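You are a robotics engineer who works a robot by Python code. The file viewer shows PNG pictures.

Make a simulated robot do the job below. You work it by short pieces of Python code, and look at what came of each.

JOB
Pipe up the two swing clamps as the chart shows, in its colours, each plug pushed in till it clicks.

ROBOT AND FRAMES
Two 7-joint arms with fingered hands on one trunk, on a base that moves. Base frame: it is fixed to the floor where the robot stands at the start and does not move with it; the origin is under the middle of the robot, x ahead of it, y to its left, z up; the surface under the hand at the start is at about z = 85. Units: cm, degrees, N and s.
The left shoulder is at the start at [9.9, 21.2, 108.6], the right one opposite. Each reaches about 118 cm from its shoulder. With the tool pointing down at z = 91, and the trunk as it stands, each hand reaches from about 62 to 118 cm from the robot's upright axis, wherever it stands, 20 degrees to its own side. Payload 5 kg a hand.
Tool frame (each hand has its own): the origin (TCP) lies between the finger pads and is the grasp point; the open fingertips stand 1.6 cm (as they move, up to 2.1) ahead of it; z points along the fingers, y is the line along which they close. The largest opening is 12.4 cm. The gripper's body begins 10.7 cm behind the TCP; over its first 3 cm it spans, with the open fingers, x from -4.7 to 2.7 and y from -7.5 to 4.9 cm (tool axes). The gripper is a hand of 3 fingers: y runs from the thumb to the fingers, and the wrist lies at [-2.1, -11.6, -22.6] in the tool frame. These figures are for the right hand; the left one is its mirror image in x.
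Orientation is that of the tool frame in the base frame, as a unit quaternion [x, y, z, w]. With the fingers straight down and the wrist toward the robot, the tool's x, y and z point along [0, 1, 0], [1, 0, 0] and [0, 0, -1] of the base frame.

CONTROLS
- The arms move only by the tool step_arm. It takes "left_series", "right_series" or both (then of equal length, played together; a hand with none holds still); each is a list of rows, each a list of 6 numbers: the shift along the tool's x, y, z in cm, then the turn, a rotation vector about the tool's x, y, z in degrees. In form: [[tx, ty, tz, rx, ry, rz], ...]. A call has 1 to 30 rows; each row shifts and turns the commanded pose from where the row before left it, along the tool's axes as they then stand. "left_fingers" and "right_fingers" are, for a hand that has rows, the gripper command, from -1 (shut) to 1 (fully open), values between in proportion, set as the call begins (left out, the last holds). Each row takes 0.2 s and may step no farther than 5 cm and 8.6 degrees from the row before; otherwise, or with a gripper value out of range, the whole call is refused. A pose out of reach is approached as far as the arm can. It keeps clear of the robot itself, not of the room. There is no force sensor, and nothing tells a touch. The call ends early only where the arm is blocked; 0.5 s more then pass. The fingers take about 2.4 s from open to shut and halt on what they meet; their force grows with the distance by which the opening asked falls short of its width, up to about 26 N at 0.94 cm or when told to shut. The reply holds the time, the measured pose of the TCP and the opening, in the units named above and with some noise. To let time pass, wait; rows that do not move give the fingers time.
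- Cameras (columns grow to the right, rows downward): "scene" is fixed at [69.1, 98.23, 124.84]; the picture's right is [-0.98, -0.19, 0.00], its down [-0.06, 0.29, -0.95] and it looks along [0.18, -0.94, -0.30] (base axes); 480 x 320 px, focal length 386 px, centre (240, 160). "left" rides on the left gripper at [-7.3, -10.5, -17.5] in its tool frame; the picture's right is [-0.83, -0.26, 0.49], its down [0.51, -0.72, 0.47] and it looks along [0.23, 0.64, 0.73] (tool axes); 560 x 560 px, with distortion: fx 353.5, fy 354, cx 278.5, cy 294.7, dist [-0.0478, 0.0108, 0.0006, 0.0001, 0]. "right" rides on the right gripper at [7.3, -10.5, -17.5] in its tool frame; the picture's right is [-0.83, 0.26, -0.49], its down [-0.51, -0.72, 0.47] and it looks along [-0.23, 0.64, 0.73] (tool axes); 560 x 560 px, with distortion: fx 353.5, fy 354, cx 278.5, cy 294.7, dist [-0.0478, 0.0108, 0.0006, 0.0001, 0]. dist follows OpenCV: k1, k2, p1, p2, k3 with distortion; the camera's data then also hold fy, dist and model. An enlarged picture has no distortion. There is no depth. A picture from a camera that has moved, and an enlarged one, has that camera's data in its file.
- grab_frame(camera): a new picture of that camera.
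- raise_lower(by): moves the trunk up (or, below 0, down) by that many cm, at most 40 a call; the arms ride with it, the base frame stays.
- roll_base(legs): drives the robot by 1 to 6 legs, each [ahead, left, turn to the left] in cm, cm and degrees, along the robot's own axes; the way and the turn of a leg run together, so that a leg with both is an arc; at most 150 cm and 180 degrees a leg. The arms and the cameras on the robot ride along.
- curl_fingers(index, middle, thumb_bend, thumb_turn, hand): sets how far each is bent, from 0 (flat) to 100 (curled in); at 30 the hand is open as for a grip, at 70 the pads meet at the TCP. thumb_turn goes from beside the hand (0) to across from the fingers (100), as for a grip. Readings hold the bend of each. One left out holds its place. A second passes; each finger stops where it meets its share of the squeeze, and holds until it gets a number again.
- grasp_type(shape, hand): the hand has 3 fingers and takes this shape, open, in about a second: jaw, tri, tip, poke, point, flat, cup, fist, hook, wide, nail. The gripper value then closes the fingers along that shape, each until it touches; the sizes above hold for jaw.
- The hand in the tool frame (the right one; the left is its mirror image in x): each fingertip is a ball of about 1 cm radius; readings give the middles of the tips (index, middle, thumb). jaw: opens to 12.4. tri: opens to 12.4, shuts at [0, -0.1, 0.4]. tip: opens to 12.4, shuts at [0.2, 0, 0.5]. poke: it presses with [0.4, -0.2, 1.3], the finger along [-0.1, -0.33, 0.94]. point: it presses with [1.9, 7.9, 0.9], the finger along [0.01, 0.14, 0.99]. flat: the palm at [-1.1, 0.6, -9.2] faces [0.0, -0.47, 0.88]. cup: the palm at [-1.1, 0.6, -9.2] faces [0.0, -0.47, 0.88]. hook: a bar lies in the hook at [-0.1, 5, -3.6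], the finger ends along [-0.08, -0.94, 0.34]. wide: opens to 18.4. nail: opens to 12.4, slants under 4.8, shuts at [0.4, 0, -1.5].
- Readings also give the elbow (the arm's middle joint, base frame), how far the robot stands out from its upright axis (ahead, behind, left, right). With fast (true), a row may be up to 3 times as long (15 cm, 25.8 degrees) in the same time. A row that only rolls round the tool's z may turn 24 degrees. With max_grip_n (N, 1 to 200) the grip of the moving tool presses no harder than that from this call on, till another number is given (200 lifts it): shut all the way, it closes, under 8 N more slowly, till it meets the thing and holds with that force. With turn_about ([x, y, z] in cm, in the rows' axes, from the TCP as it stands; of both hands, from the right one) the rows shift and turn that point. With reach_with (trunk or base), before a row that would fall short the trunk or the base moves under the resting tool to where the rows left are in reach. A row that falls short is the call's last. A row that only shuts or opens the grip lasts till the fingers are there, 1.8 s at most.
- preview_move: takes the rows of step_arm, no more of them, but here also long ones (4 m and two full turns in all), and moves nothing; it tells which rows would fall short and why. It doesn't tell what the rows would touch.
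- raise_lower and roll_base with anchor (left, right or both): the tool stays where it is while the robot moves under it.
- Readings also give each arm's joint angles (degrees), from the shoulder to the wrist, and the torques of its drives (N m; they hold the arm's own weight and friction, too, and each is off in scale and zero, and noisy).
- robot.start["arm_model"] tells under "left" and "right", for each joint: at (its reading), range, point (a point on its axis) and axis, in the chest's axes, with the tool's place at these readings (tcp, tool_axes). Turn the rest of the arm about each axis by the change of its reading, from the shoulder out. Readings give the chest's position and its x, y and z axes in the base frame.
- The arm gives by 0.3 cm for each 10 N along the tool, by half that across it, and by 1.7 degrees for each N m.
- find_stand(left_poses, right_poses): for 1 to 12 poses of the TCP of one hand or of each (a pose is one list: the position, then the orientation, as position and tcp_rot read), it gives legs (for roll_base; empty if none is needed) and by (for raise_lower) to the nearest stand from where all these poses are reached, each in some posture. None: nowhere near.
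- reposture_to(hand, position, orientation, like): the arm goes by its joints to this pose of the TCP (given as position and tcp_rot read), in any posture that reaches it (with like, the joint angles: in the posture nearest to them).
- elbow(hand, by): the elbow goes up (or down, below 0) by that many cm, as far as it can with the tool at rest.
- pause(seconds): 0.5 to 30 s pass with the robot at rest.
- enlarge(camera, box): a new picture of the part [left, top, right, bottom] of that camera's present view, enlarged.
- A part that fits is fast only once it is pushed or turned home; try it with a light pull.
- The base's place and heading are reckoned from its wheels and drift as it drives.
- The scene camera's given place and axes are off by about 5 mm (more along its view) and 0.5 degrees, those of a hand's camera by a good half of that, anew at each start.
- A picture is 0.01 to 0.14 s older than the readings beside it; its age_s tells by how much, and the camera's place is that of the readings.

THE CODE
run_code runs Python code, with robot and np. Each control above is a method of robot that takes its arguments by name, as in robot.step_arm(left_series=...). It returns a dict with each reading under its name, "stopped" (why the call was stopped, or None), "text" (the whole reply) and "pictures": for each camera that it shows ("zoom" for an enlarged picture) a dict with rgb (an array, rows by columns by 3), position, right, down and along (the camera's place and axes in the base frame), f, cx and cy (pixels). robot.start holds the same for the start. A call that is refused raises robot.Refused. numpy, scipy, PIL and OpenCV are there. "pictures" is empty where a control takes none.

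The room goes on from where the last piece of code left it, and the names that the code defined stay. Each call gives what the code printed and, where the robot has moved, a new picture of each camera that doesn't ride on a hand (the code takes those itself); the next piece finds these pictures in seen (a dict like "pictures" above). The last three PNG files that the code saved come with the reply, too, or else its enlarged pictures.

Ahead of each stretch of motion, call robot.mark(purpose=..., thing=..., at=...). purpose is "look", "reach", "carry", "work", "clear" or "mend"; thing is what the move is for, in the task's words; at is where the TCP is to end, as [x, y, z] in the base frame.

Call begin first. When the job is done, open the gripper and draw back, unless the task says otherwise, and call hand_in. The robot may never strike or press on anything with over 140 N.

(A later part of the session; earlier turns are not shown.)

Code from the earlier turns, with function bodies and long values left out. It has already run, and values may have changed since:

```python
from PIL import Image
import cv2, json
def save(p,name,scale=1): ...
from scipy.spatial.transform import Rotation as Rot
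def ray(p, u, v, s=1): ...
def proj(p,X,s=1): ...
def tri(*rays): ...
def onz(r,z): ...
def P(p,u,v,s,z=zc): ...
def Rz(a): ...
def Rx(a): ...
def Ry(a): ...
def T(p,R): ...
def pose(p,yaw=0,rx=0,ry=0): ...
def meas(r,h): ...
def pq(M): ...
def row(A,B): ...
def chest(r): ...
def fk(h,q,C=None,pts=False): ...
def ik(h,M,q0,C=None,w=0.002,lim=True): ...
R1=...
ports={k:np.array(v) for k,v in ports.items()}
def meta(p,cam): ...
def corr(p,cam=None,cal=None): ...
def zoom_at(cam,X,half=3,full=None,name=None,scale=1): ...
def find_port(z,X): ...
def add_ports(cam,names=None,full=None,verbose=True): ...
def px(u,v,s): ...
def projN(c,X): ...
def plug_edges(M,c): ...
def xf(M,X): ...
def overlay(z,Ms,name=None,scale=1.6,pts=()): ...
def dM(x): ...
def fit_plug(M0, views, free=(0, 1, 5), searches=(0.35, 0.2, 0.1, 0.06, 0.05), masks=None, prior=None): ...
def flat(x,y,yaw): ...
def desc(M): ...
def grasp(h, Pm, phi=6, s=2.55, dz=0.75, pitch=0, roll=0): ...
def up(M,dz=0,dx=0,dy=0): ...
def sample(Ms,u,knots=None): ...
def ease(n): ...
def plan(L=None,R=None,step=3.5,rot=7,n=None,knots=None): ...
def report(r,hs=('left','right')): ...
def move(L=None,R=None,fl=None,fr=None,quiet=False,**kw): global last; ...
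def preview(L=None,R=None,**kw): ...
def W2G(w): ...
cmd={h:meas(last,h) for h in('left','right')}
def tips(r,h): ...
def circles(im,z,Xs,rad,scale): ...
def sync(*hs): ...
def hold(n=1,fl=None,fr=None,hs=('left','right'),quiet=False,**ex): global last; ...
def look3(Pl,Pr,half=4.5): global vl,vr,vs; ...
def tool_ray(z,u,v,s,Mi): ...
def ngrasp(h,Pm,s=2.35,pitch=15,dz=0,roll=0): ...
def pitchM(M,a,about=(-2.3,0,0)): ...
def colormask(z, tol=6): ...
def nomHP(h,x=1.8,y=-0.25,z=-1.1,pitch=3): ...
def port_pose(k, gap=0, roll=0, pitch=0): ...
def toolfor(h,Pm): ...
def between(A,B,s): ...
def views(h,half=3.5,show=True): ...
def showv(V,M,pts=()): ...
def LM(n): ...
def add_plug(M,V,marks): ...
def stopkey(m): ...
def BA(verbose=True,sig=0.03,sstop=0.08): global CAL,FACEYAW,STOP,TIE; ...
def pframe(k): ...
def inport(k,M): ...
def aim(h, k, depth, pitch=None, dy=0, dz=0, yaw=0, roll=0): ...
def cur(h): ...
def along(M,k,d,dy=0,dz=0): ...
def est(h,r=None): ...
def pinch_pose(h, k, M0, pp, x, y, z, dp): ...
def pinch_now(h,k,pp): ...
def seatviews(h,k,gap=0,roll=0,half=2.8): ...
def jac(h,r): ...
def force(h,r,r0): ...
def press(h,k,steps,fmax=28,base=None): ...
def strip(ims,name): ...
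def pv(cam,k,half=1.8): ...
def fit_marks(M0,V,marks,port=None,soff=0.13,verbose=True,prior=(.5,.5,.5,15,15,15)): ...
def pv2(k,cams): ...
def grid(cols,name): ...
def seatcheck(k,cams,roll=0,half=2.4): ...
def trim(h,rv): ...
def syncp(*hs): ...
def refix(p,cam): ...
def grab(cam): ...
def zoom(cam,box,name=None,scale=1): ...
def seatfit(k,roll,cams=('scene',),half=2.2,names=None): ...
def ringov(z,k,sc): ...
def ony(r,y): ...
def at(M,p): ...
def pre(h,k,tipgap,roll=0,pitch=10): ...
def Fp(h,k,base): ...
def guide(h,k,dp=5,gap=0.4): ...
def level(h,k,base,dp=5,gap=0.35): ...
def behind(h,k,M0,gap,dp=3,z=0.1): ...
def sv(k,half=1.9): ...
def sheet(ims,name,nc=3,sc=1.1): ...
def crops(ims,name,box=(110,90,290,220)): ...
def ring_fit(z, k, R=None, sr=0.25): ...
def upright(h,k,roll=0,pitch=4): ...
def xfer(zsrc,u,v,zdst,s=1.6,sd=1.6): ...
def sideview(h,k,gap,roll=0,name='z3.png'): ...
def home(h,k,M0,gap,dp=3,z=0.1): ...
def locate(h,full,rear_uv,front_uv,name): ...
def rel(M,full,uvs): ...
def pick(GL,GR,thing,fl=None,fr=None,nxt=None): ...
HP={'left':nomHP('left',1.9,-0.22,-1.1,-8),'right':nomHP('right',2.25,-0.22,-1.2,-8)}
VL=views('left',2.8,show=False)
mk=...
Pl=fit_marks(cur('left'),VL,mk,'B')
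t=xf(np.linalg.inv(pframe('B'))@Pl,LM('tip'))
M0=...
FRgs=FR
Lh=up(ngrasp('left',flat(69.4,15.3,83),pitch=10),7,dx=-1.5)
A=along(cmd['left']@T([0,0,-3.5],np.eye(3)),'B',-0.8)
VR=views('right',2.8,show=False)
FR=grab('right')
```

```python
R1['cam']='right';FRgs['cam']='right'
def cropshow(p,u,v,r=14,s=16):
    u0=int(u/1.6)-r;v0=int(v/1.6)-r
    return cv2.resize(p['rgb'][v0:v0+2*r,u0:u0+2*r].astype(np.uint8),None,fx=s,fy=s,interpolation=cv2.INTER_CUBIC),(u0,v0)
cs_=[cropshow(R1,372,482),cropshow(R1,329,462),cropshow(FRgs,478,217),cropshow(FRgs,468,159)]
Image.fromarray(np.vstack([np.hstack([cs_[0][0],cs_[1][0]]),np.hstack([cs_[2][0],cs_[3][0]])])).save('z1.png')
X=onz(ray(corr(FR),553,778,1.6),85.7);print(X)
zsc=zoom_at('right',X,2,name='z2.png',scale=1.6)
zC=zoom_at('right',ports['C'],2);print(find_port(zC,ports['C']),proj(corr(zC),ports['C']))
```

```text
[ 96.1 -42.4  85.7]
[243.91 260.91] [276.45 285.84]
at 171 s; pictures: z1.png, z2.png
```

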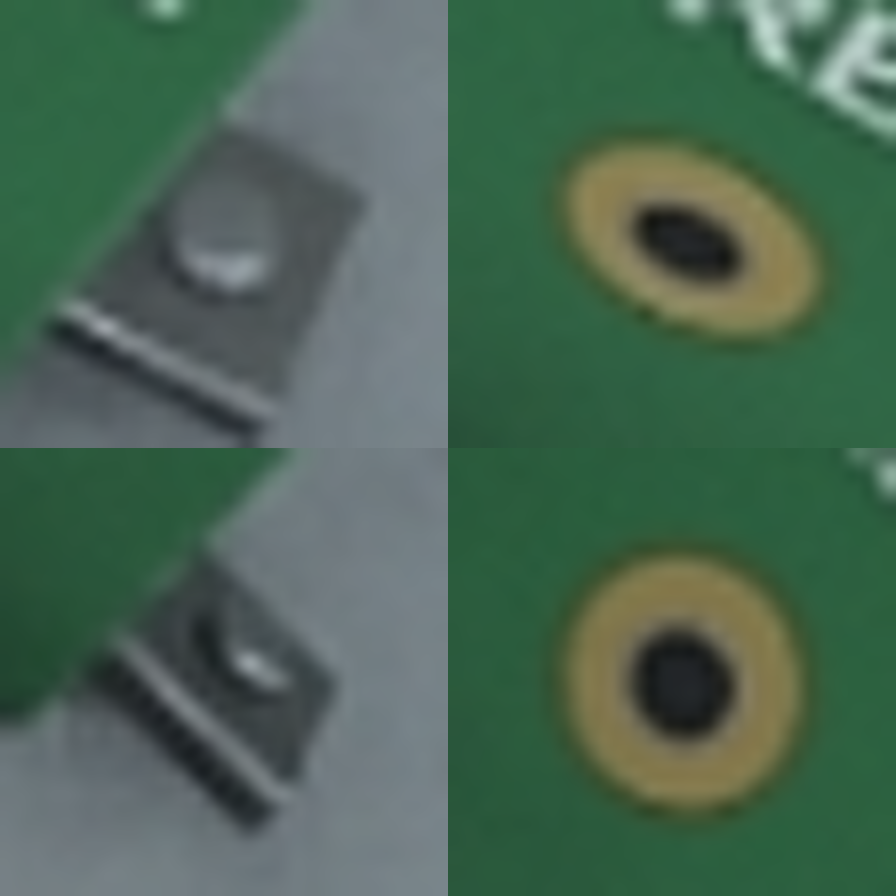

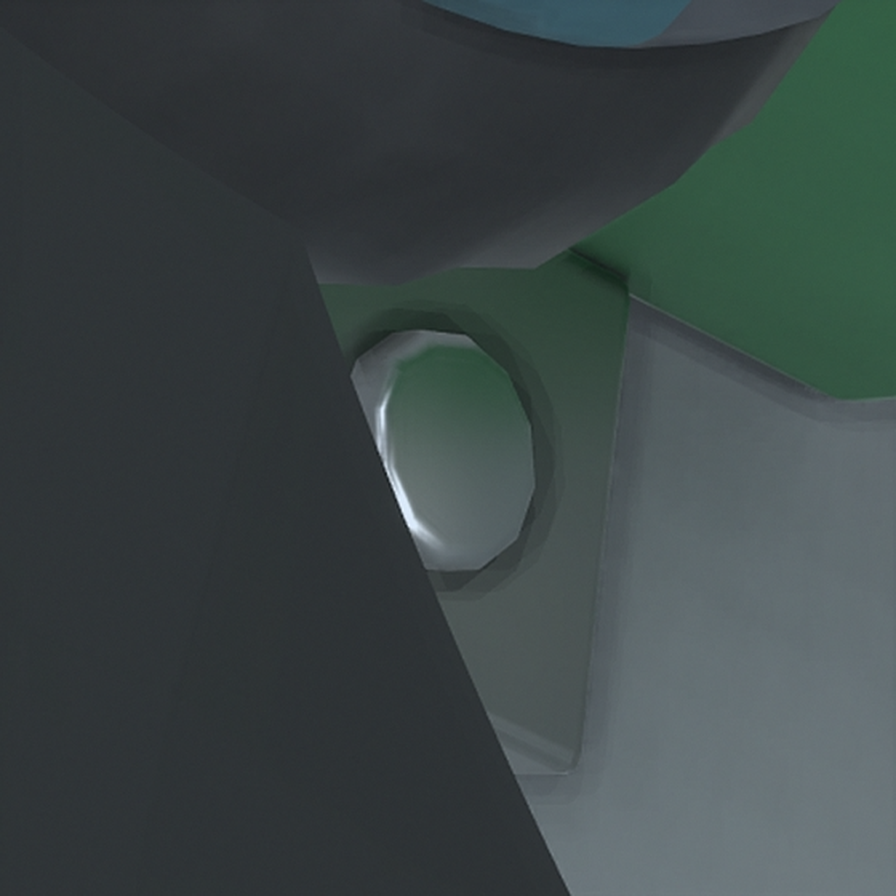

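```python
def cuv(i,u,v): return np.array(cs_[i][1])+(np.array([u,v])+.5)/16-.5
rs=[]
for p,i,a,b in((R1,0,(366,205),(240,243)),(FRgs,2,(338,235),(235,236))):
    c=corr(p);o,d=ray(c,*cuv(i+1,*b));v=ports['GF']-o;sh=v-d*(v@d)
    o2,d2=ray(c,*cuv(i,*a));rs.append((o2+sh,d2));print(sh,onz(rs[-1],85.3),onz(rs[-1],85.4))
Xb,e=tri(*rs);print(Xb,e)
ports['BR']=onz(rs[0],np.clip(Xb[2],85.25,85.45))
mk=dict(own=dict(m1=(411,278),m2=(392,384),r1=(222,198),boot=(93,256),e1=(484,308),e2=(462,412),e3=(447,515),e3b=(412,500),BR=xfer(zsc,578,768,VR['own'])),
 scene=dict(tip=(373,294),boot=(733,378),f1=(485,281),f0=(470,342),GF=(275,285)))
Pr=fit_marks(cur('right'),VR,mk,'GF',soff=0.15);del ports['BR']
print(np.linalg.inv(cmd['right'])@Pr)
```

```text
[-0.02 -0.06 -0.01] [ 97.52 -43.74  85.3 ] [ 97.44 -43.71  85.4 ]
[-0.03 -0.16 -0.02] [ 97.84 -43.73  85.3 ] [ 97.63 -43.68  85.4 ]
[ 97.34 -43.65  85.54] [0.03 0.03]
in GF: tip [-1.45  0.16 -0.04] front [-2.98  0.1  -0.31] yaw 2.2 pitch 9.8
 res [ 0.5  0.7  0.  -0.9 -0.5  0.   0.2  0.1  0.7 -0.5 -0.1 -0.  -0.1  0.1 -1.3  1.8  0.1  0.2  1.1  0.1  0.3  0.  -0.2  0.  -1.1  0.2  0.7  0.5 -0.1  1.1 -0.4
  0.  -0.1 -0.   0.   0.1]
 offs {'own': array([-0.19,  0.27,  0.02]), 'scene': array([ 0.01, -0.  ,  0.02])} sd [0.03 0.05 0.03 2.46 0.74 0.81]
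[[-0.99  0.04  0.14 -2.08]
 [ 0.04  1.    0.01 -0.12]
 [-0.14  0.01 -0.99 -1.14]
 [ 0.    0.    0.    1.  ]]
at 171 s; pictures: none, as the robot has not moved
```

```python
HP['right']=np.linalg.inv(cmd['right'])@Pr
robot.mark(purpose='work',thing='black plug into green clamp FREE',at=list(map(float,aim('right','GF',1.55,0)[:3,3])))
base,F=guide('right','GF')
if F[0]<6.5: M0,pp=level('right','GF',base)
sideview('right','GF',0.6)
```

```text
entered: F [4.72 0.29 1.23] pos err [-0.14 -0.07  0.03]
levelled: s 2.55 pinch [-2.9  -0.06 -0.18] F [11.5  -1.48  7.29]
at 174 s; pictures: scene, z3.png, z1.png
```

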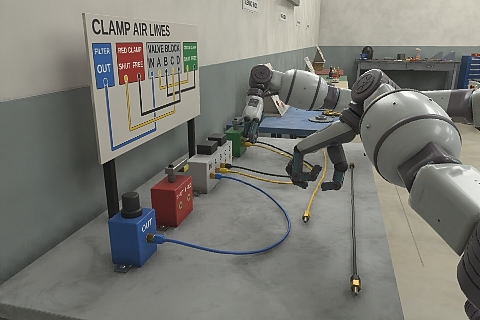

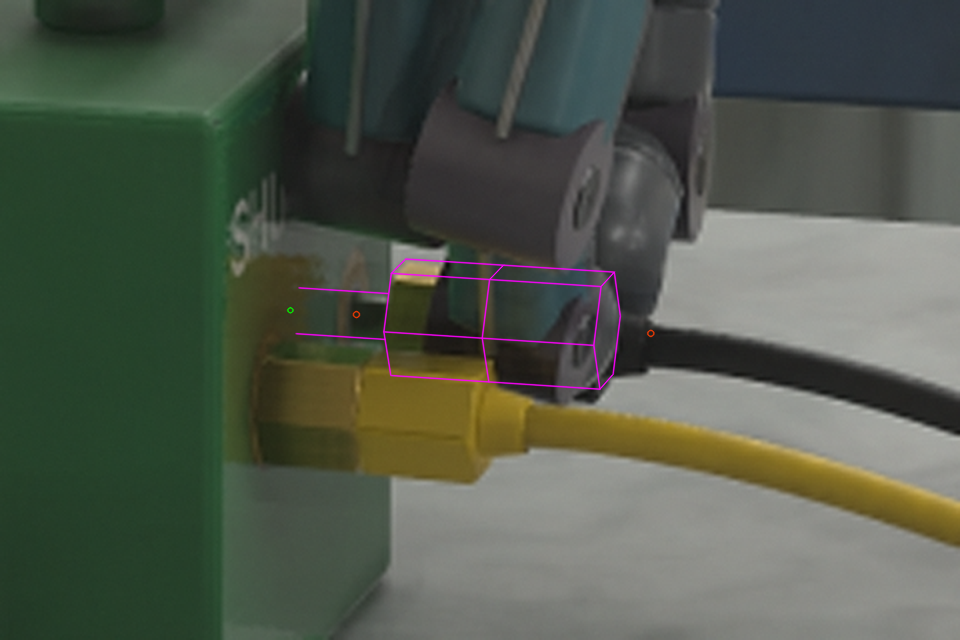

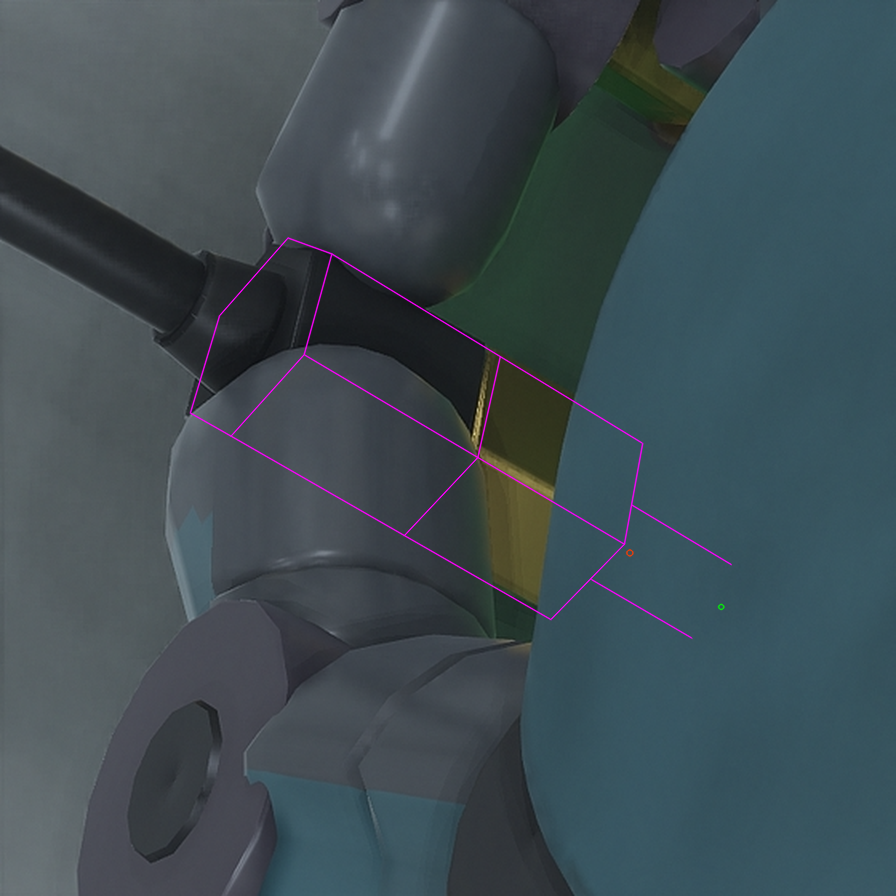

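```python
def rolled(M,k,a):
    N=M.copy();N[:3,:3]=Rot.from_rotvec(pframe(k)[:3,0]*np.radians(a)).as_matrix()@M[:3,:3];return N
base=home('right','GF',rolled(M0,'GF',4),0.6,z=0.15)
```

```text
behind: tips [-4.5   1.11  0.24 -4.4  -1.02  0.47] w 0.0
cmd x -2.65 tips x [-3.67 -3.84] F [28.03 -0.07  1.07] w 0.0
cmd x -4.25 tips x [-4.03 -3.94] F [-8.46  1.89 -4.37] w 0.0
at 182 s; pictures: scene, z1.png
```

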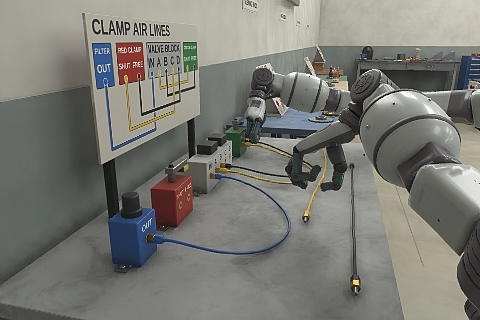

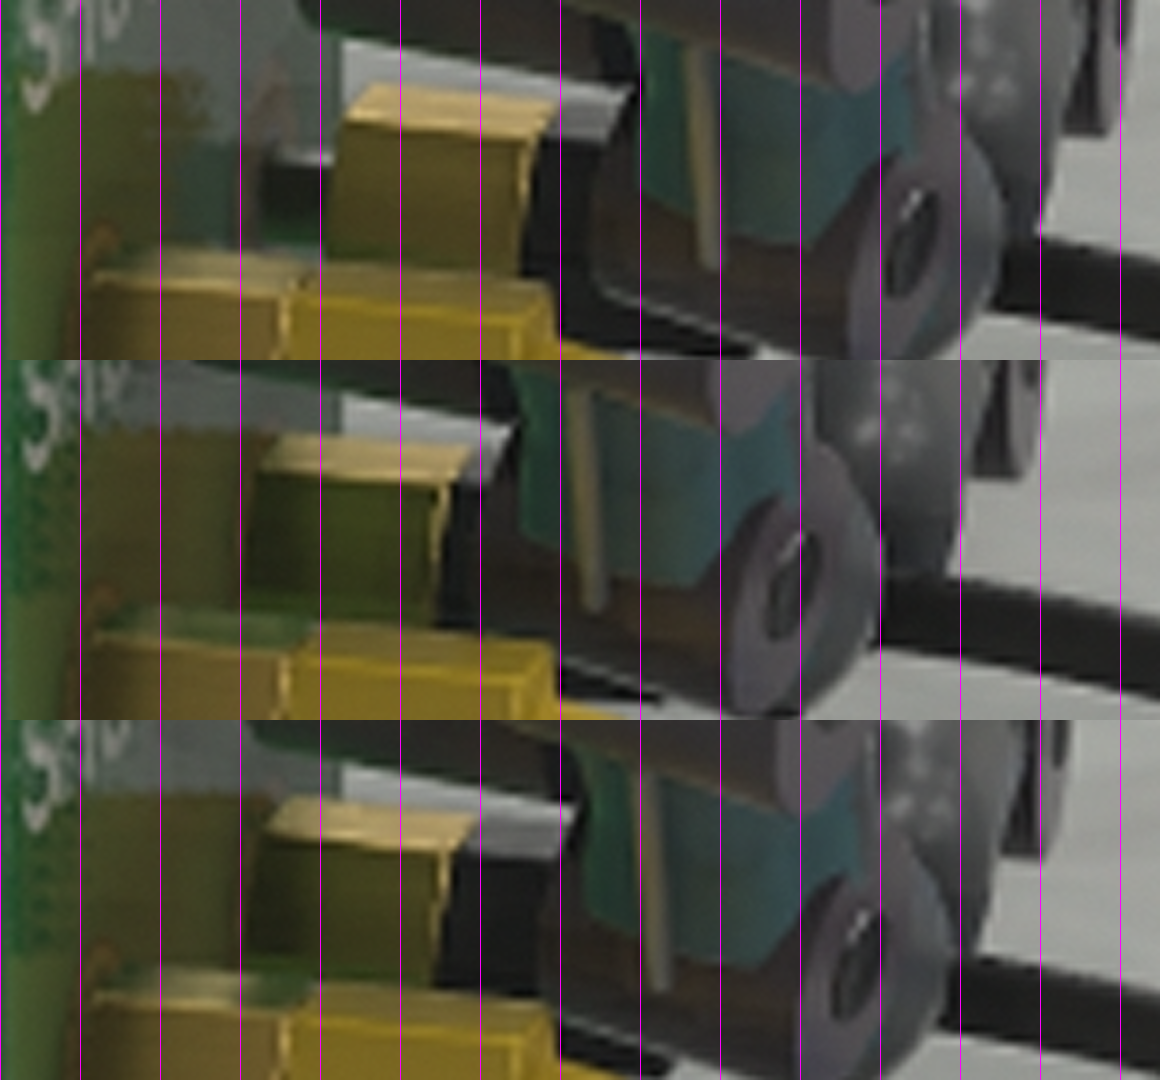

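```python
Y1R=flat(65.8,-54.8,-91)
Rh=up(ngrasp('right',Y1R,pitch=5),7,dx=-1.5)
robot.mark(purpose='clear',thing='black plug in green clamp FREE',at=list(map(float,up(cmd['right'],3.5)[:3,3])))
r=move(R=[along(cmd['right'],'GF',0.3)],n=3,fr=W2G(2.5),quiet=True)
A=along(up(cmd['right'],3.5),'GF',-0.8)
print(preview(R=[A,up(between(A,Rh,0.5),3),Rh]))
robot.mark(purpose='reach',thing='front yellow tube, right plug',at=list(map(float,ngrasp('right',Y1R,pitch=5)[:3,3])))
r=move(R=[A,up(between(A,Rh,0.5),3),Rh],step=3.5,rot=7,fr=W2G(2.8))
syncp()
FL=grab('left');FR=grab('right');save(FL,'z1.png',1.6);save(FR,'z2.png',1.6)
M,v=seatfit('GF',4)
_=zoom('scene',[250,125,370,205],'z3.png',2)
```

```text
every row is in reach
right fingertips at the last pose, as now bent (base frame): [[66.9, -52.3, 93.0], [64.1, -53.7, 97.3], [62.2, -52.4, 93.2]]
rows 20
right pos [ 64.55 -52.95  91.62] err [-0.03 -0.03  0.12] rot [ 0.22  0.03 -0.22] w 2.91 tips [[0.37, 2.38, -1.53], [-1.3, -0.43, -5.69], [0.34, -2.52, -1.71]] q [94.4, 92.0, -52.2, 117.6, 72.0, -64.4, 29.7]
t 187.2 stopped None chest [8.24, -0.06, 110.04]
in GF: tip [ 1.56  0.   -0.06] front [ 0.01  0.   -0.06] yaw -0.0 pitch 0.3 (141, 141)
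at 187 s; pictures: scene, z1.png, z2.png, z3.png
```

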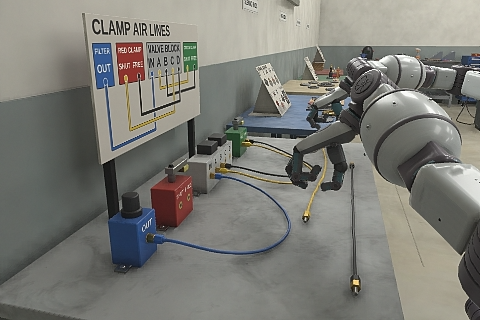

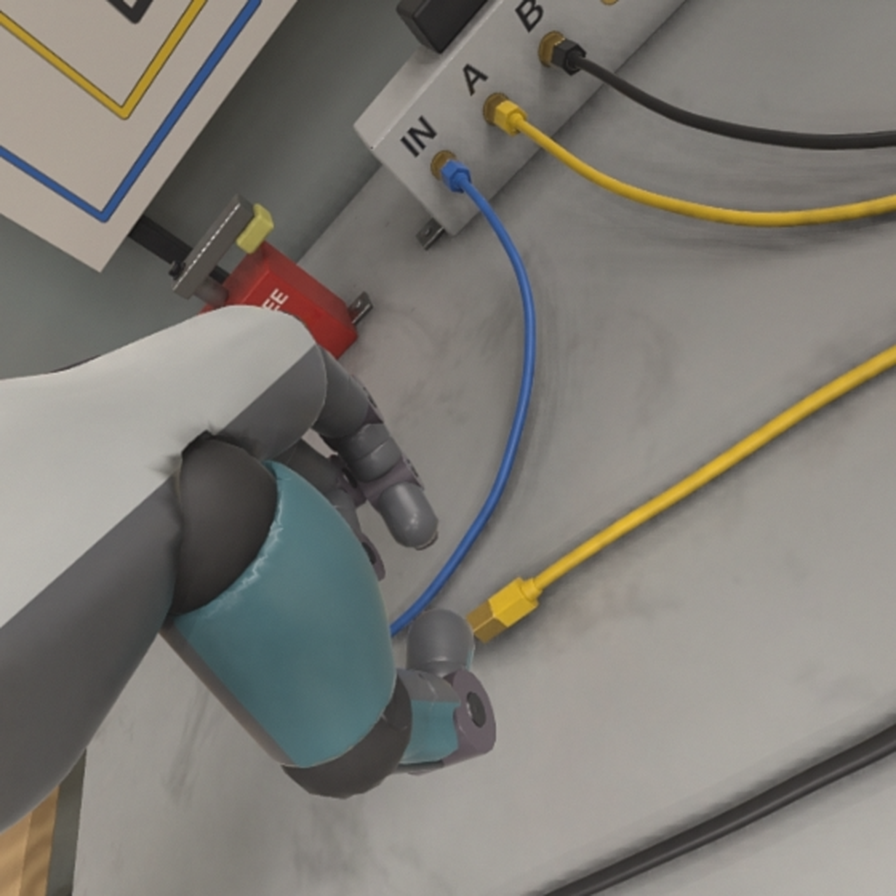

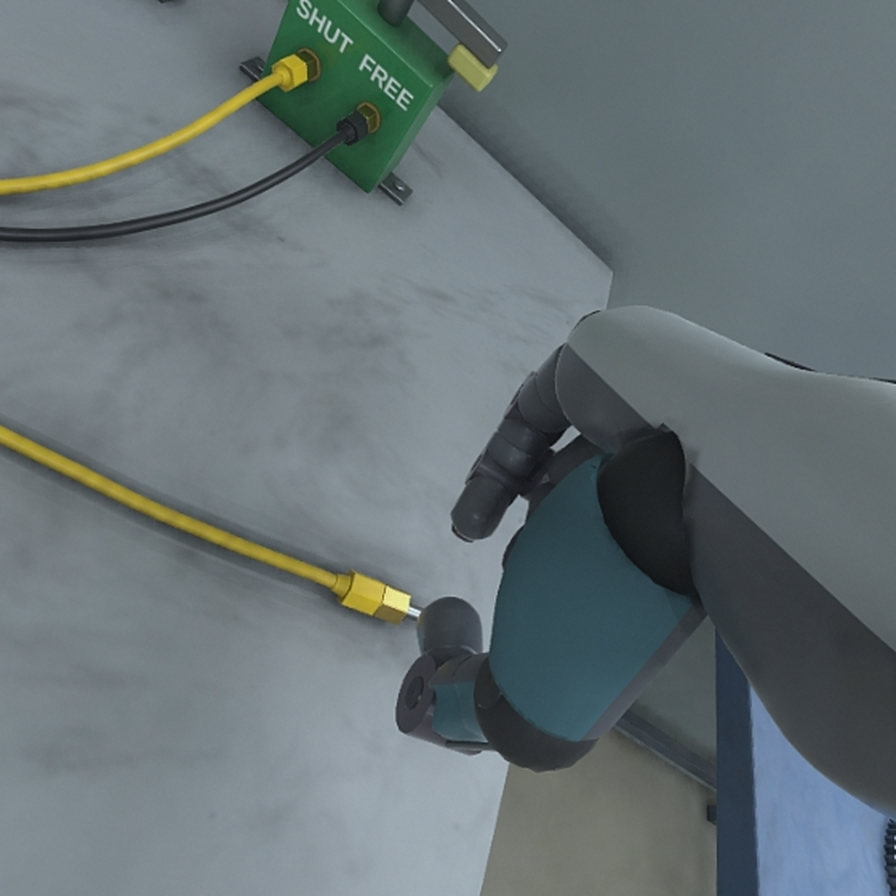

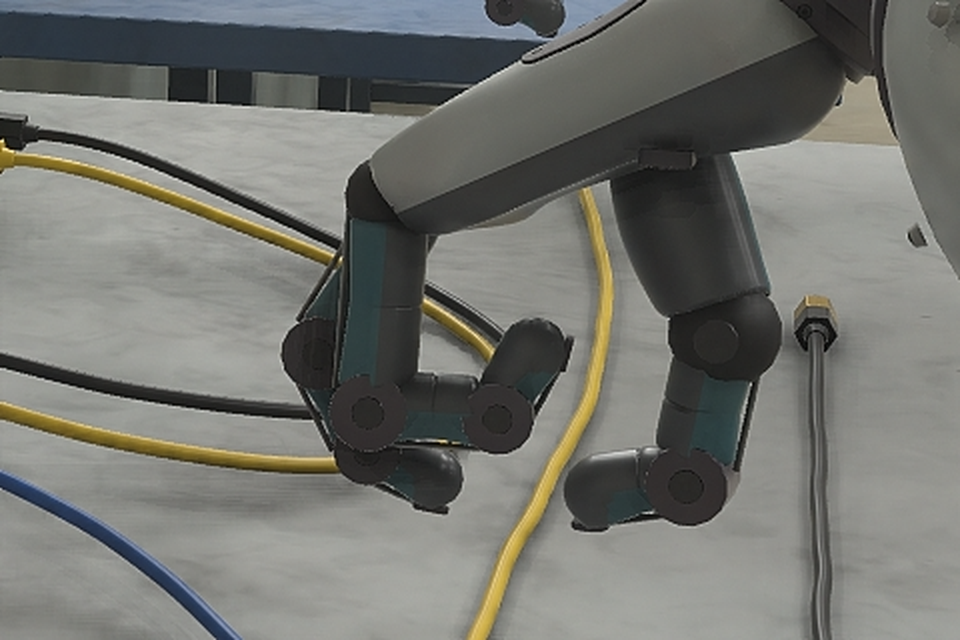

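```python
Y1L=locate('left',FL,(527,593),(474,630),'z1.png');Y1R=locate('right',FR,(350,589),(404,607),'z2.png')
print('blue by L',rel(Y1L,FL,[(400,623),(440,582),(470,540),(495,497)]))
```

```text
front [69.32 15.57 85.76] yaw 86.6 pitch 0.0 (124, 97)
front [ 65.8  -53.79  85.76] yaw -84.0 pitch 0.0 (169, 125)
blue by L [[ 4.53 -3.23]
 [ 1.32 -3.71]
 [-1.24 -4.61]
 [-3.54 -5.75]]
at 187 s; pictures: z1.png, z2.png
```

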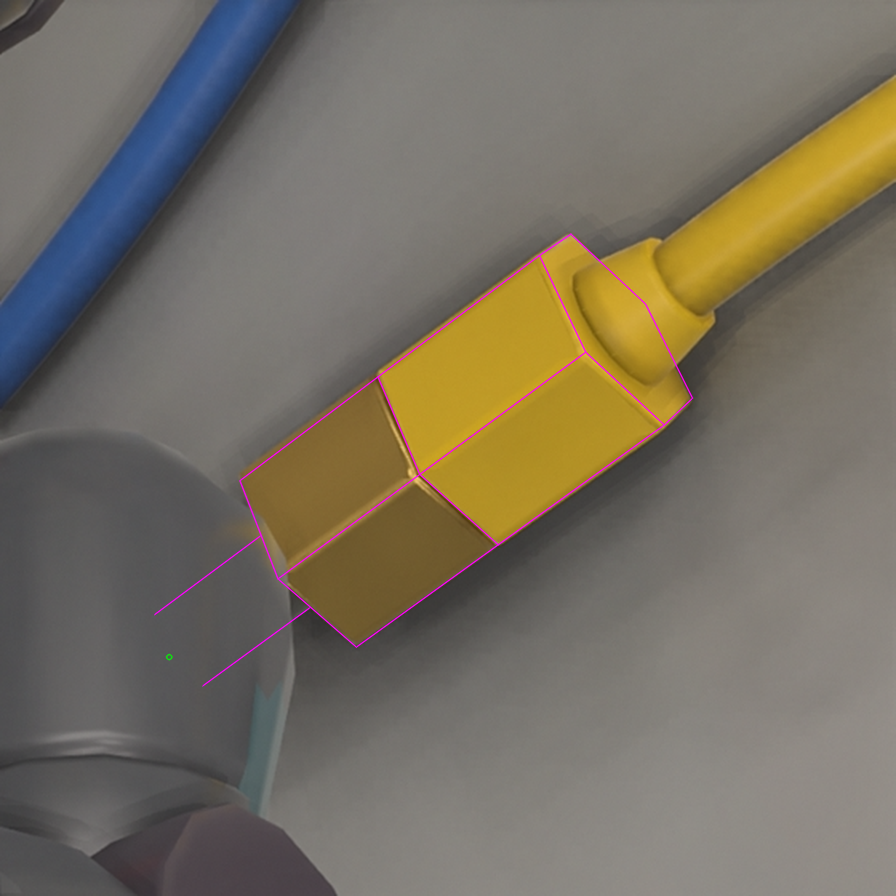

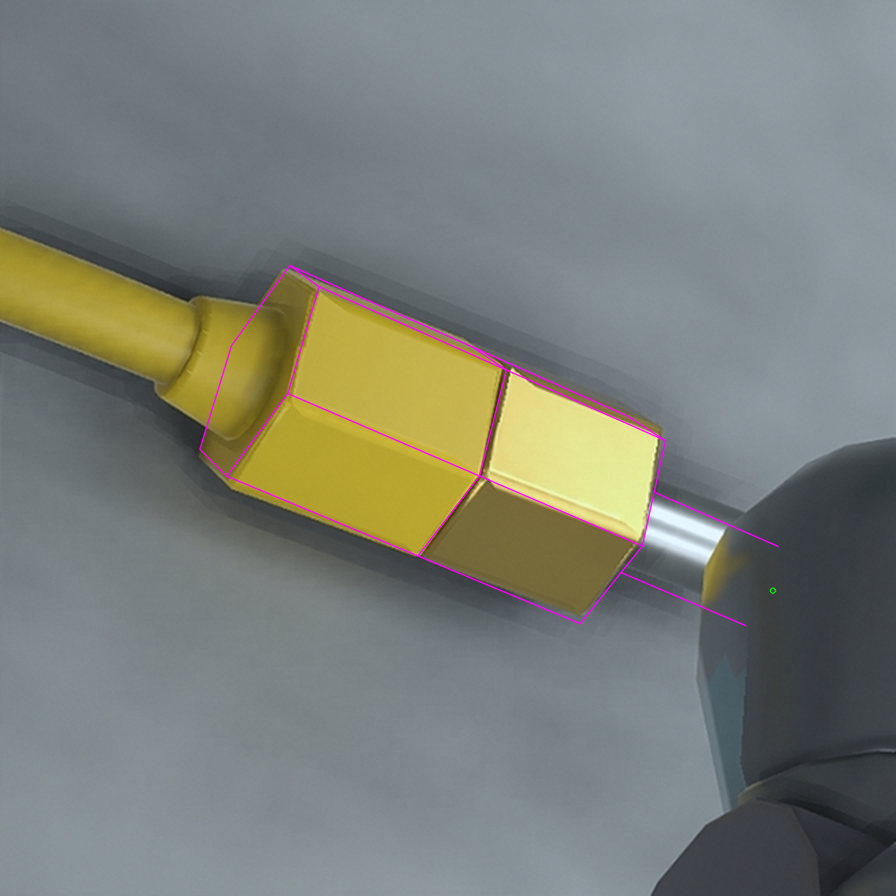

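```python
GL=ngrasp('left',Y1L,s=2.35,pitch=10,dz=0.0);GR=ngrasp('right',Y1R,s=2.25,pitch=10,dz=0.0)
print(preview([GL],[GR]))
pick(GL,GR,'front yellow tube, both plugs',nxt=[92.4,22.3,88])
```

```text
every row is in reach
left fingertips at the last pose, as now bent (base frame): [[71.9, 13.0, 85.8], [69.2, 14.1, 90.3], [67.0, 13.4, 86.1]]
right fingertips at the last pose, as now bent (base frame): [[68.2, -51.1, 85.9], [65.5, -52.3, 90.4], [63.3, -51.7, 86.1]]
down [(array([ 0.04, -0.15,  0.19]), array([ 0.29, -0.41, -3.29])), (array([ 0.11, -0.04,  0.16]), array([-1.19,  0.27, -0.99]))]
left pos [69.52 13.67 84.69] err [ 0.06 -0.11  0.15] rot [-0.26 -0.01 -0.1 ] w 1.13 tips [[-0.65, 1.37, -1.59], [1.17, -0.45, -6.84], [-0.24, -1.76, -1.64]] q [104.5, 46.1, -67.3, 125.4, 43.3, -97.5, 61.2]
right pos [ 65.95 -52.06  84.7 ] err [0.08 0.03 0.16] rot [ 0.08  0.2  -0.04] w 1.05 tips [[0.62, 1.46, -1.55], [-1.3, -0.38, -6.97], [0.27, -1.78, -1.61]] q [89.2, 89.7, -55.0, 117.6, 64.5, -58.2, 25.9]
t 192.1 stopped None chest [8.21, -0.06, 110.04]
rows 6
left pos [69.56 13.55 86.93] err [ 0.1   0.02 -0.01] rot [-0.35 -0.1   0.06] w 0.84 tips [[-0.6, 1.28, -1.37], [1.21, -0.43, -6.53], [-0.28, -1.79, -1.6]] q [107.0, 45.7, -66.8, 125.4, 45.7, -99.0, 61.2]
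right pos [ 66.09 -51.77  87.08] err [0.22 0.07 0.14] rot [0.08 0.21 0.12] w 0.9 tips [[0.65, 1.35, -1.36], [-1.33, -0.44, -6.55], [0.25, -1.68, -1.63]] q [90.5, 89.5, -53.0, 117.9, 66.3, -61.0, 24.9]
t 193.6 stopped None chest [8.26, -0.08, 109.89]
at 194 s; pictures: scene, z1.png, z2.png
```

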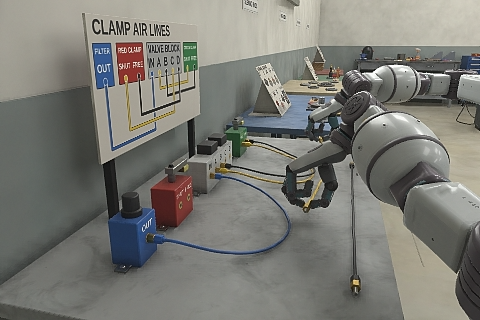

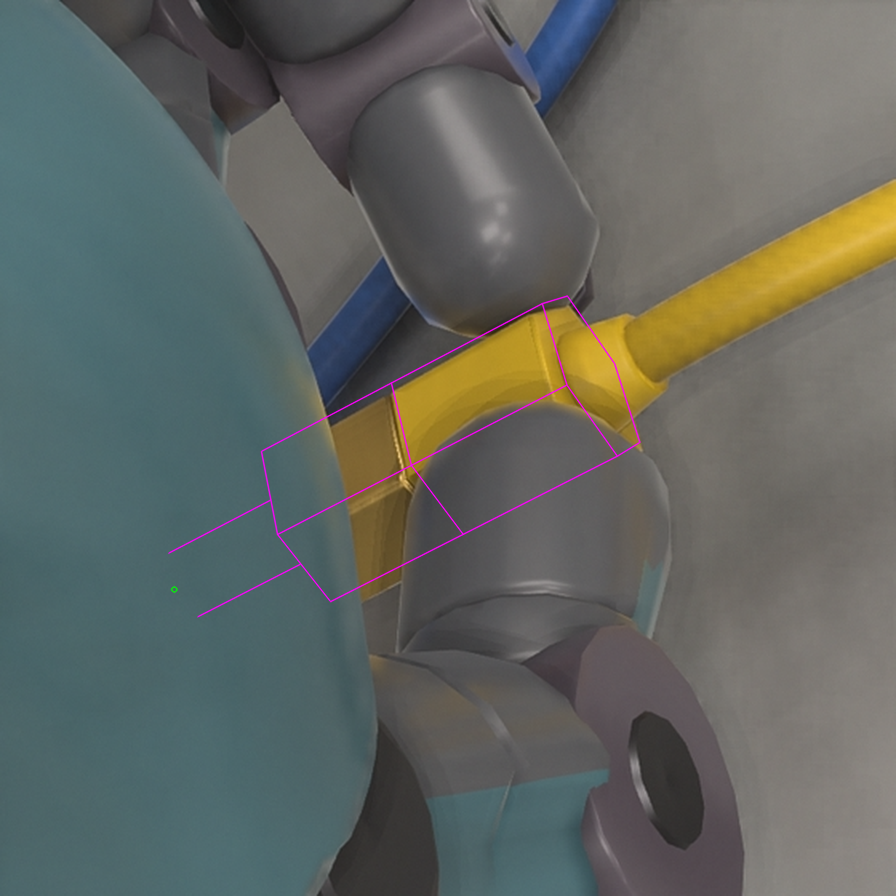

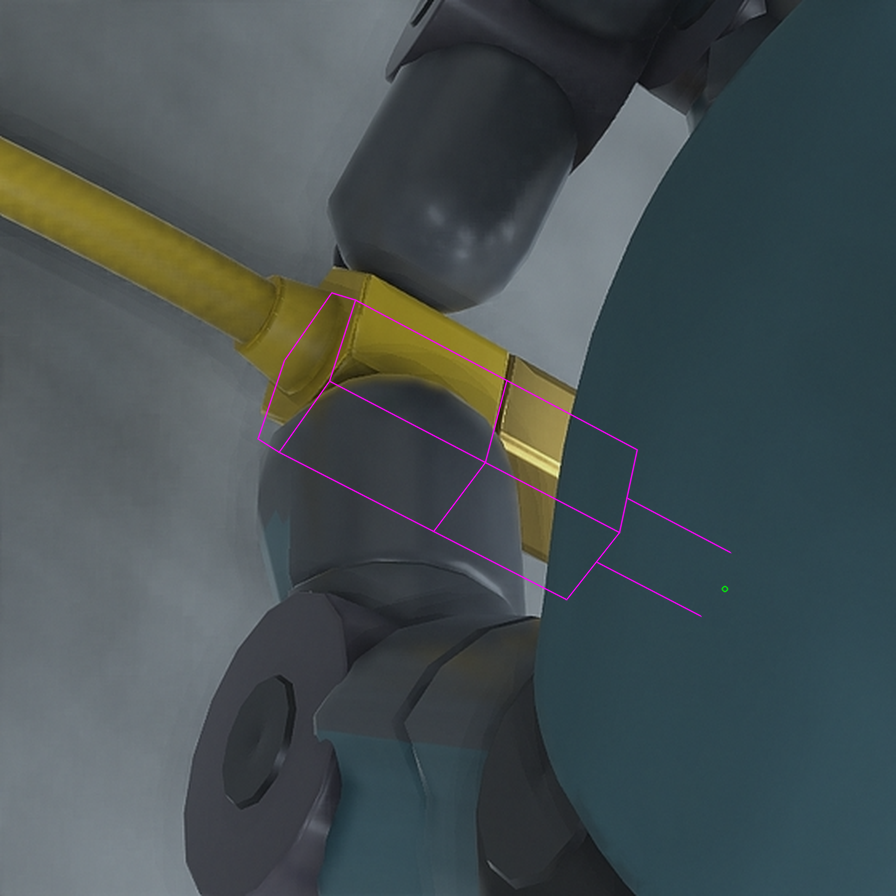

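```python
HP={'left':nomHP('left',2.1,-0.24,-1.12,-8),'right':nomHP('right',2.05,-0.17,-1.15,-8)}
A=pre('left','RS',1.3,15);B=pre('right','C',1.4,3);print(A[:3,3],B[:3,3])
L0_=cmd['left'].copy();R0_=cmd['right'].copy()
Lw=[at(L0_,[72,15.5,94]),at(between(L0_,A,0.12),[84,23,96]),at(between(L0_,A,0.6),[87.5,24,93]),up(A,2.0,dx=-0.7,dy=0.2),A]
Rw=[at(R0_,[68.5,-49.3,94]),at(between(R0_,B,0.12),[80.5,-40,96]),at(between(R0_,B,0.6),[85,-25,94.5]),up(B,2.6,dx=-0.7,dy=-0.3),B]
kn=[0,.14,.38,.66,.92,1]
rows,S=plan(Lw,Rw,knots=kn,step=3.6,rot=7);print(len(rows['left']),max(np.linalg.norm(a[:3,3]-b[:3,3]) for a,b in zip(S['left'],S['right'])),np.linalg.norm(L0_[:3,3]-R0_[:3,3]))
print(preview(Lw,Rw,knots=kn,step=3.6,rot=7))
robot.mark(purpose='carry',thing='yellow tube to red SHUT and valve C',at=list(map(float,A[:3,3])))
r=move(Lw,Rw,knots=kn,step=3.6,rot=7,fl=-1,fr=-1,max_grip_n=12)
syncp()
VL=views('left',2.8,show=False);showv(VL,cur('left'),[ports['RS']])
```

```text
[92.35 22.34 88.05] [ 90.17 -12.56  88.07]
28 65.46825837785491 65.46825837785491
every row is in reach
left fingertips at the last pose, as now bent (base frame): [[91.7, 20.7, 89.1], [93.3, 21.0, 94.5], [92.0, 23.5, 90.0]]
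right fingertips at the last pose, as now bent (base frame): [[89.7, -11.3, 89.6], [91.3, -13.3, 94.7], [89.9, -14.3, 89.7]]
rows 28
left pos [92.38 22.27 87.9 ] err [ 0.03 -0.07 -0.15] rot [-0.05 -0.08 -0.05] w 0.65 tips [[-0.62, 1.18, -1.42], [1.19, -0.3, -7.09], [-0.28, -1.79, -1.6]] q [116.9, 29.6, -63.0, 57.7, 90.3, -92.9, -65.2]
right pos [ 90.38 -12.61  88.08] err [ 0.21 -0.05  0.01] rot [-0.03  0.14 -0.08] w 0.72 tips [[0.65, 1.35, -1.36], [-1.3, -0.27, -7.01], [0.4, -1.74, -1.63]] q [109.8, 29.5, -54.7, 65.5, 97.5, -84.0, -56.6]
t 199.6 stopped None chest [8.29, -0.03, 109.81]
at 200 s; pictures: scene, z1.png, z2.png, z3.png
```

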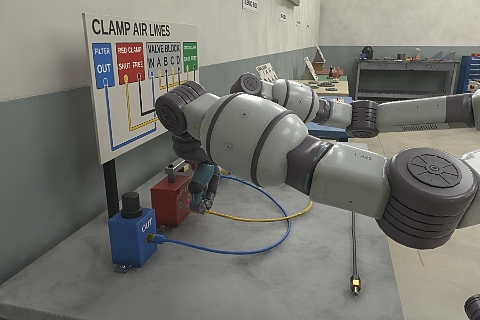

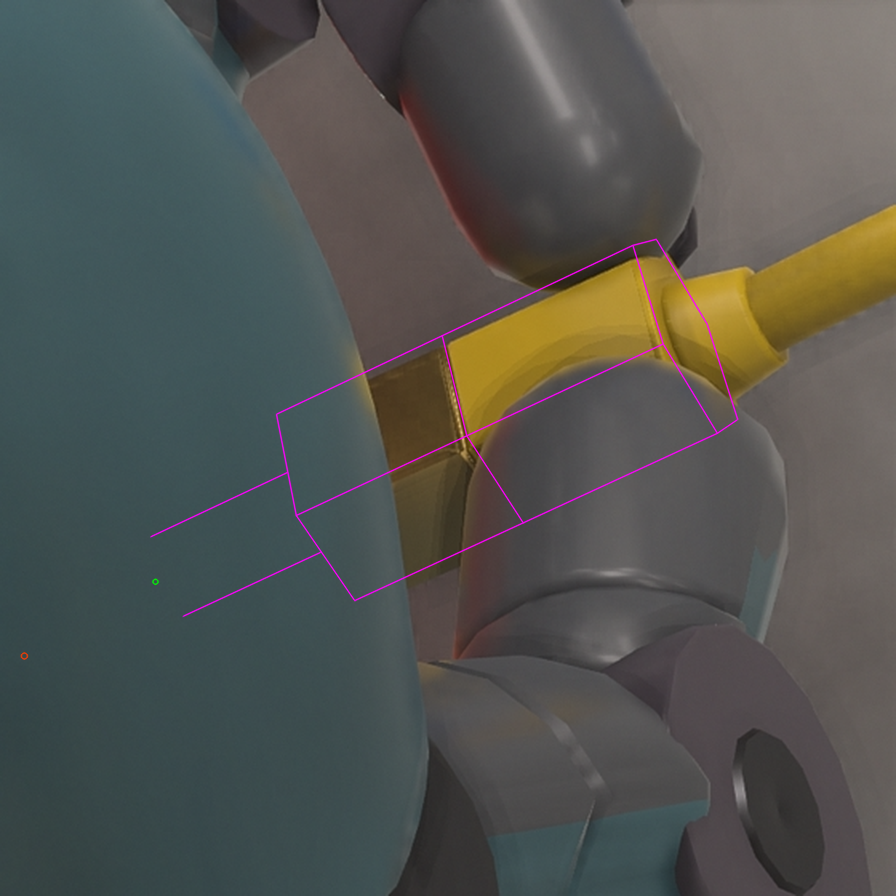

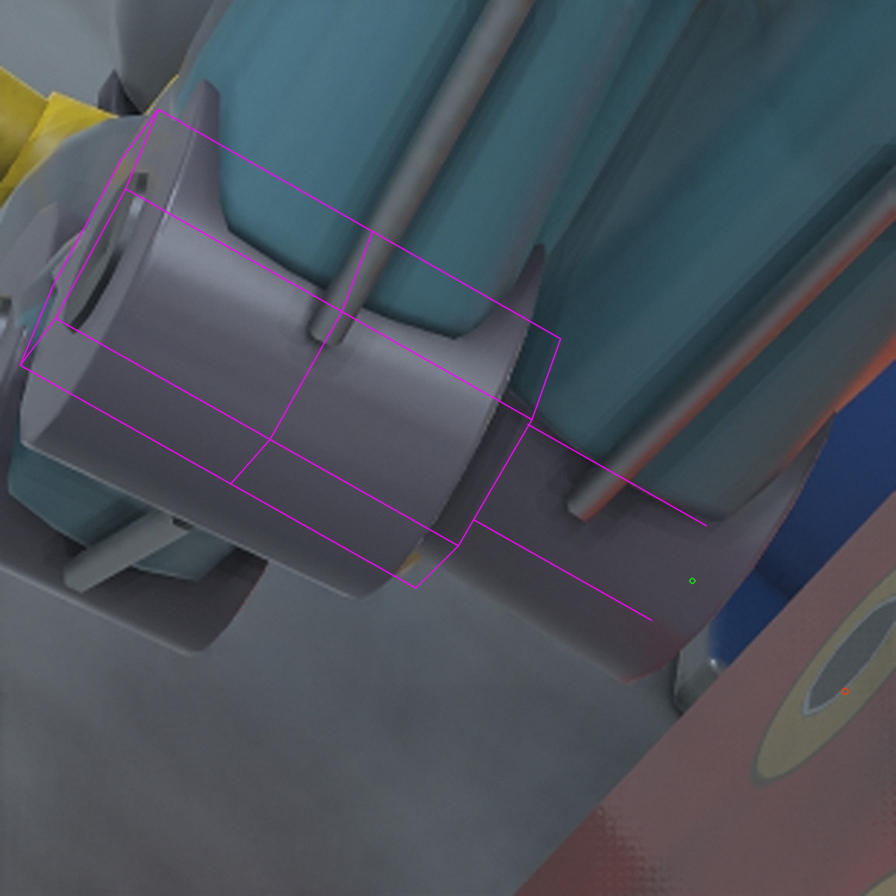

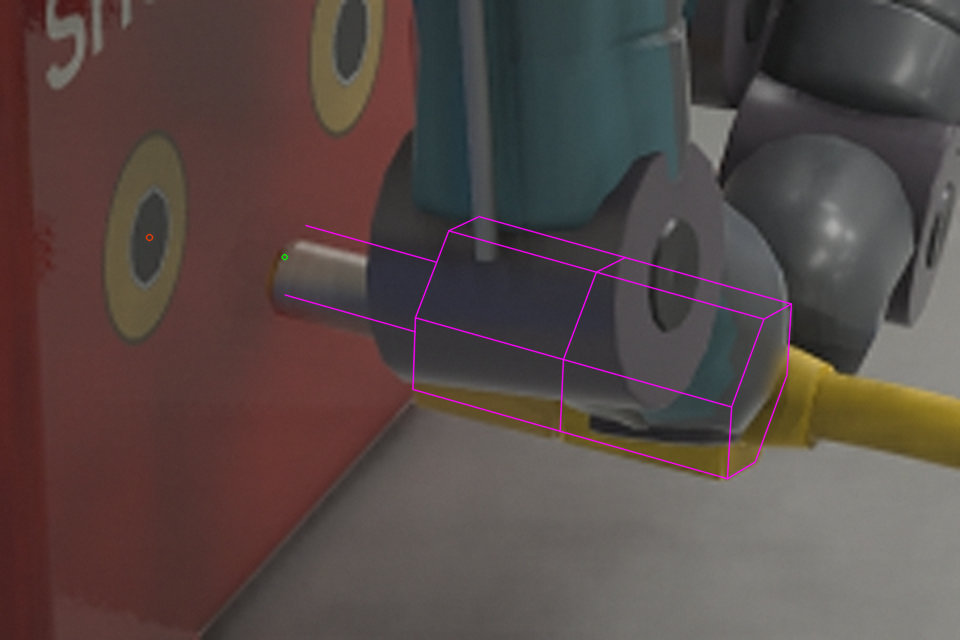

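```python
mk={'own':{'m2':(448,346),'m1':(468,455),'r2':(635,260),'r3':(661,256),'boot':(770,312),'e2':(369,379),'e1':(392,482),'e0':(413,590),'e0b':(459,568)},
    'scene':{'tip':(283,277),'boot':(821,406),'f5':(412,402),'m5':(560,440),'r5':(722,479),'RS':(149,237)},
    'other':{'RS':(852,655)}}
print(VL.keys())
showv(VL,cur('left'),[ports['RS']])
```

```text
dict_keys(['own', 'other', 'scene'])
at 200 s; pictures: z1.png, z2.png, z3.png
```

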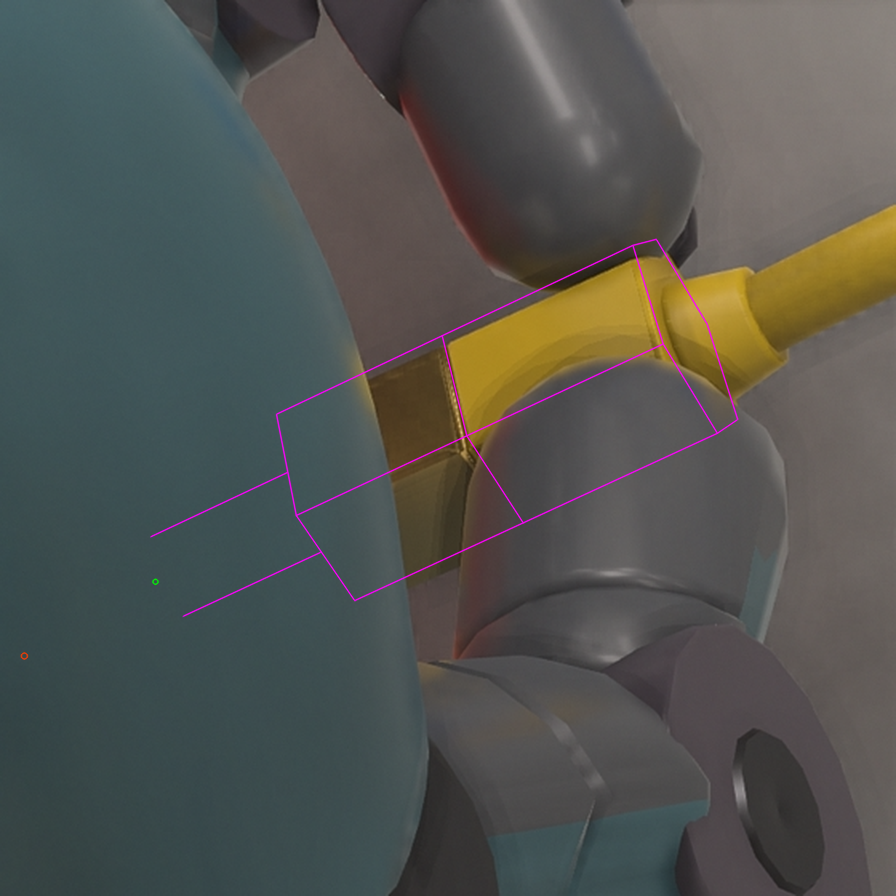

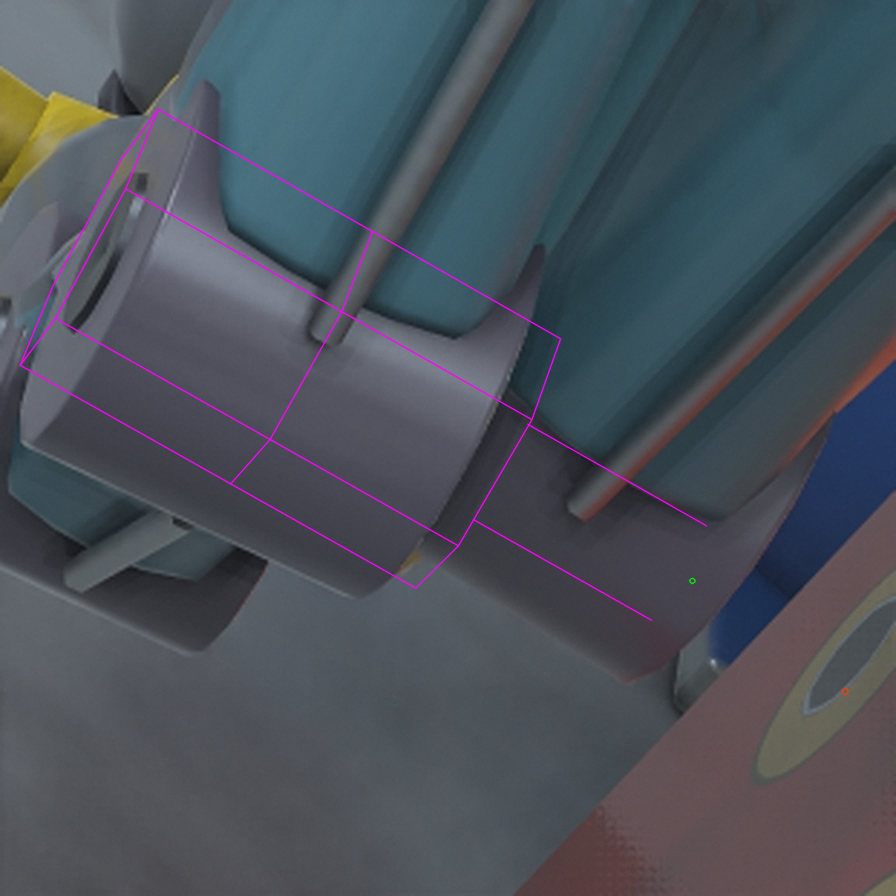

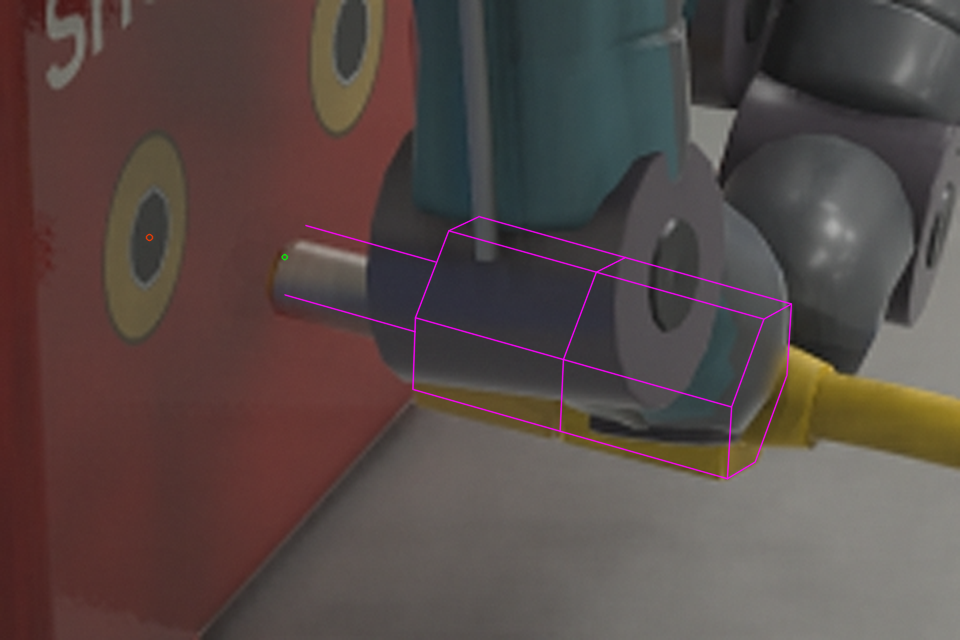

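```python
P=fit_marks(cur('left'),VL,mk,'RS')
print(P)
print(np.linalg.inv(cmd['left'])@P)
showv(VL,P,[ports['RS']])
```

```text
in RS: tip [-1.27  0.01 -0.23] front [-2.81  0.04 -0.42] yaw -1.2 pitch 7.1
 res [-0.4  0.6 -0.2 -1.2  0.2  0.   1.  -1.  -0.9  0.6 -1.2 -0.6  0.5  0.2 -0.1 -0.   0.3 -0.2 -0.2  0.1  0.2 -0.1  0.  -0.3 -0.3  0.6  0.1 -0.   0.   0.  -0.
 -0.  -0.   0.1 -0.8  0.6  1.3 -0.   0.3 -0.   0.   0.2 -0.1]
 offs {'own': array([-0.01, -0.01,  0.04]), 'scene': array([ 0., -0., -0.]), 'other': array([-0.11,  0.08,  0.17])} sd [0.05 0.15 0.05 2.15 0.74 0.87]
[[ 0.99  0.05 -0.14 94.43]
 [-0.08  0.96 -0.26 22.28]
 [ 0.12  0.27  0.96 89.12]
 [ 0.    0.    0.    1.  ]]
[[ 0.99  0.03 -0.1   2.09]
 [ 0.03 -1.    0.01 -0.31]
 [-0.1  -0.01 -1.   -1.02]
 [ 0.    0.    0.    1.  ]]
at 200 s; pictures: z1.png, z2.png, z3.png
```

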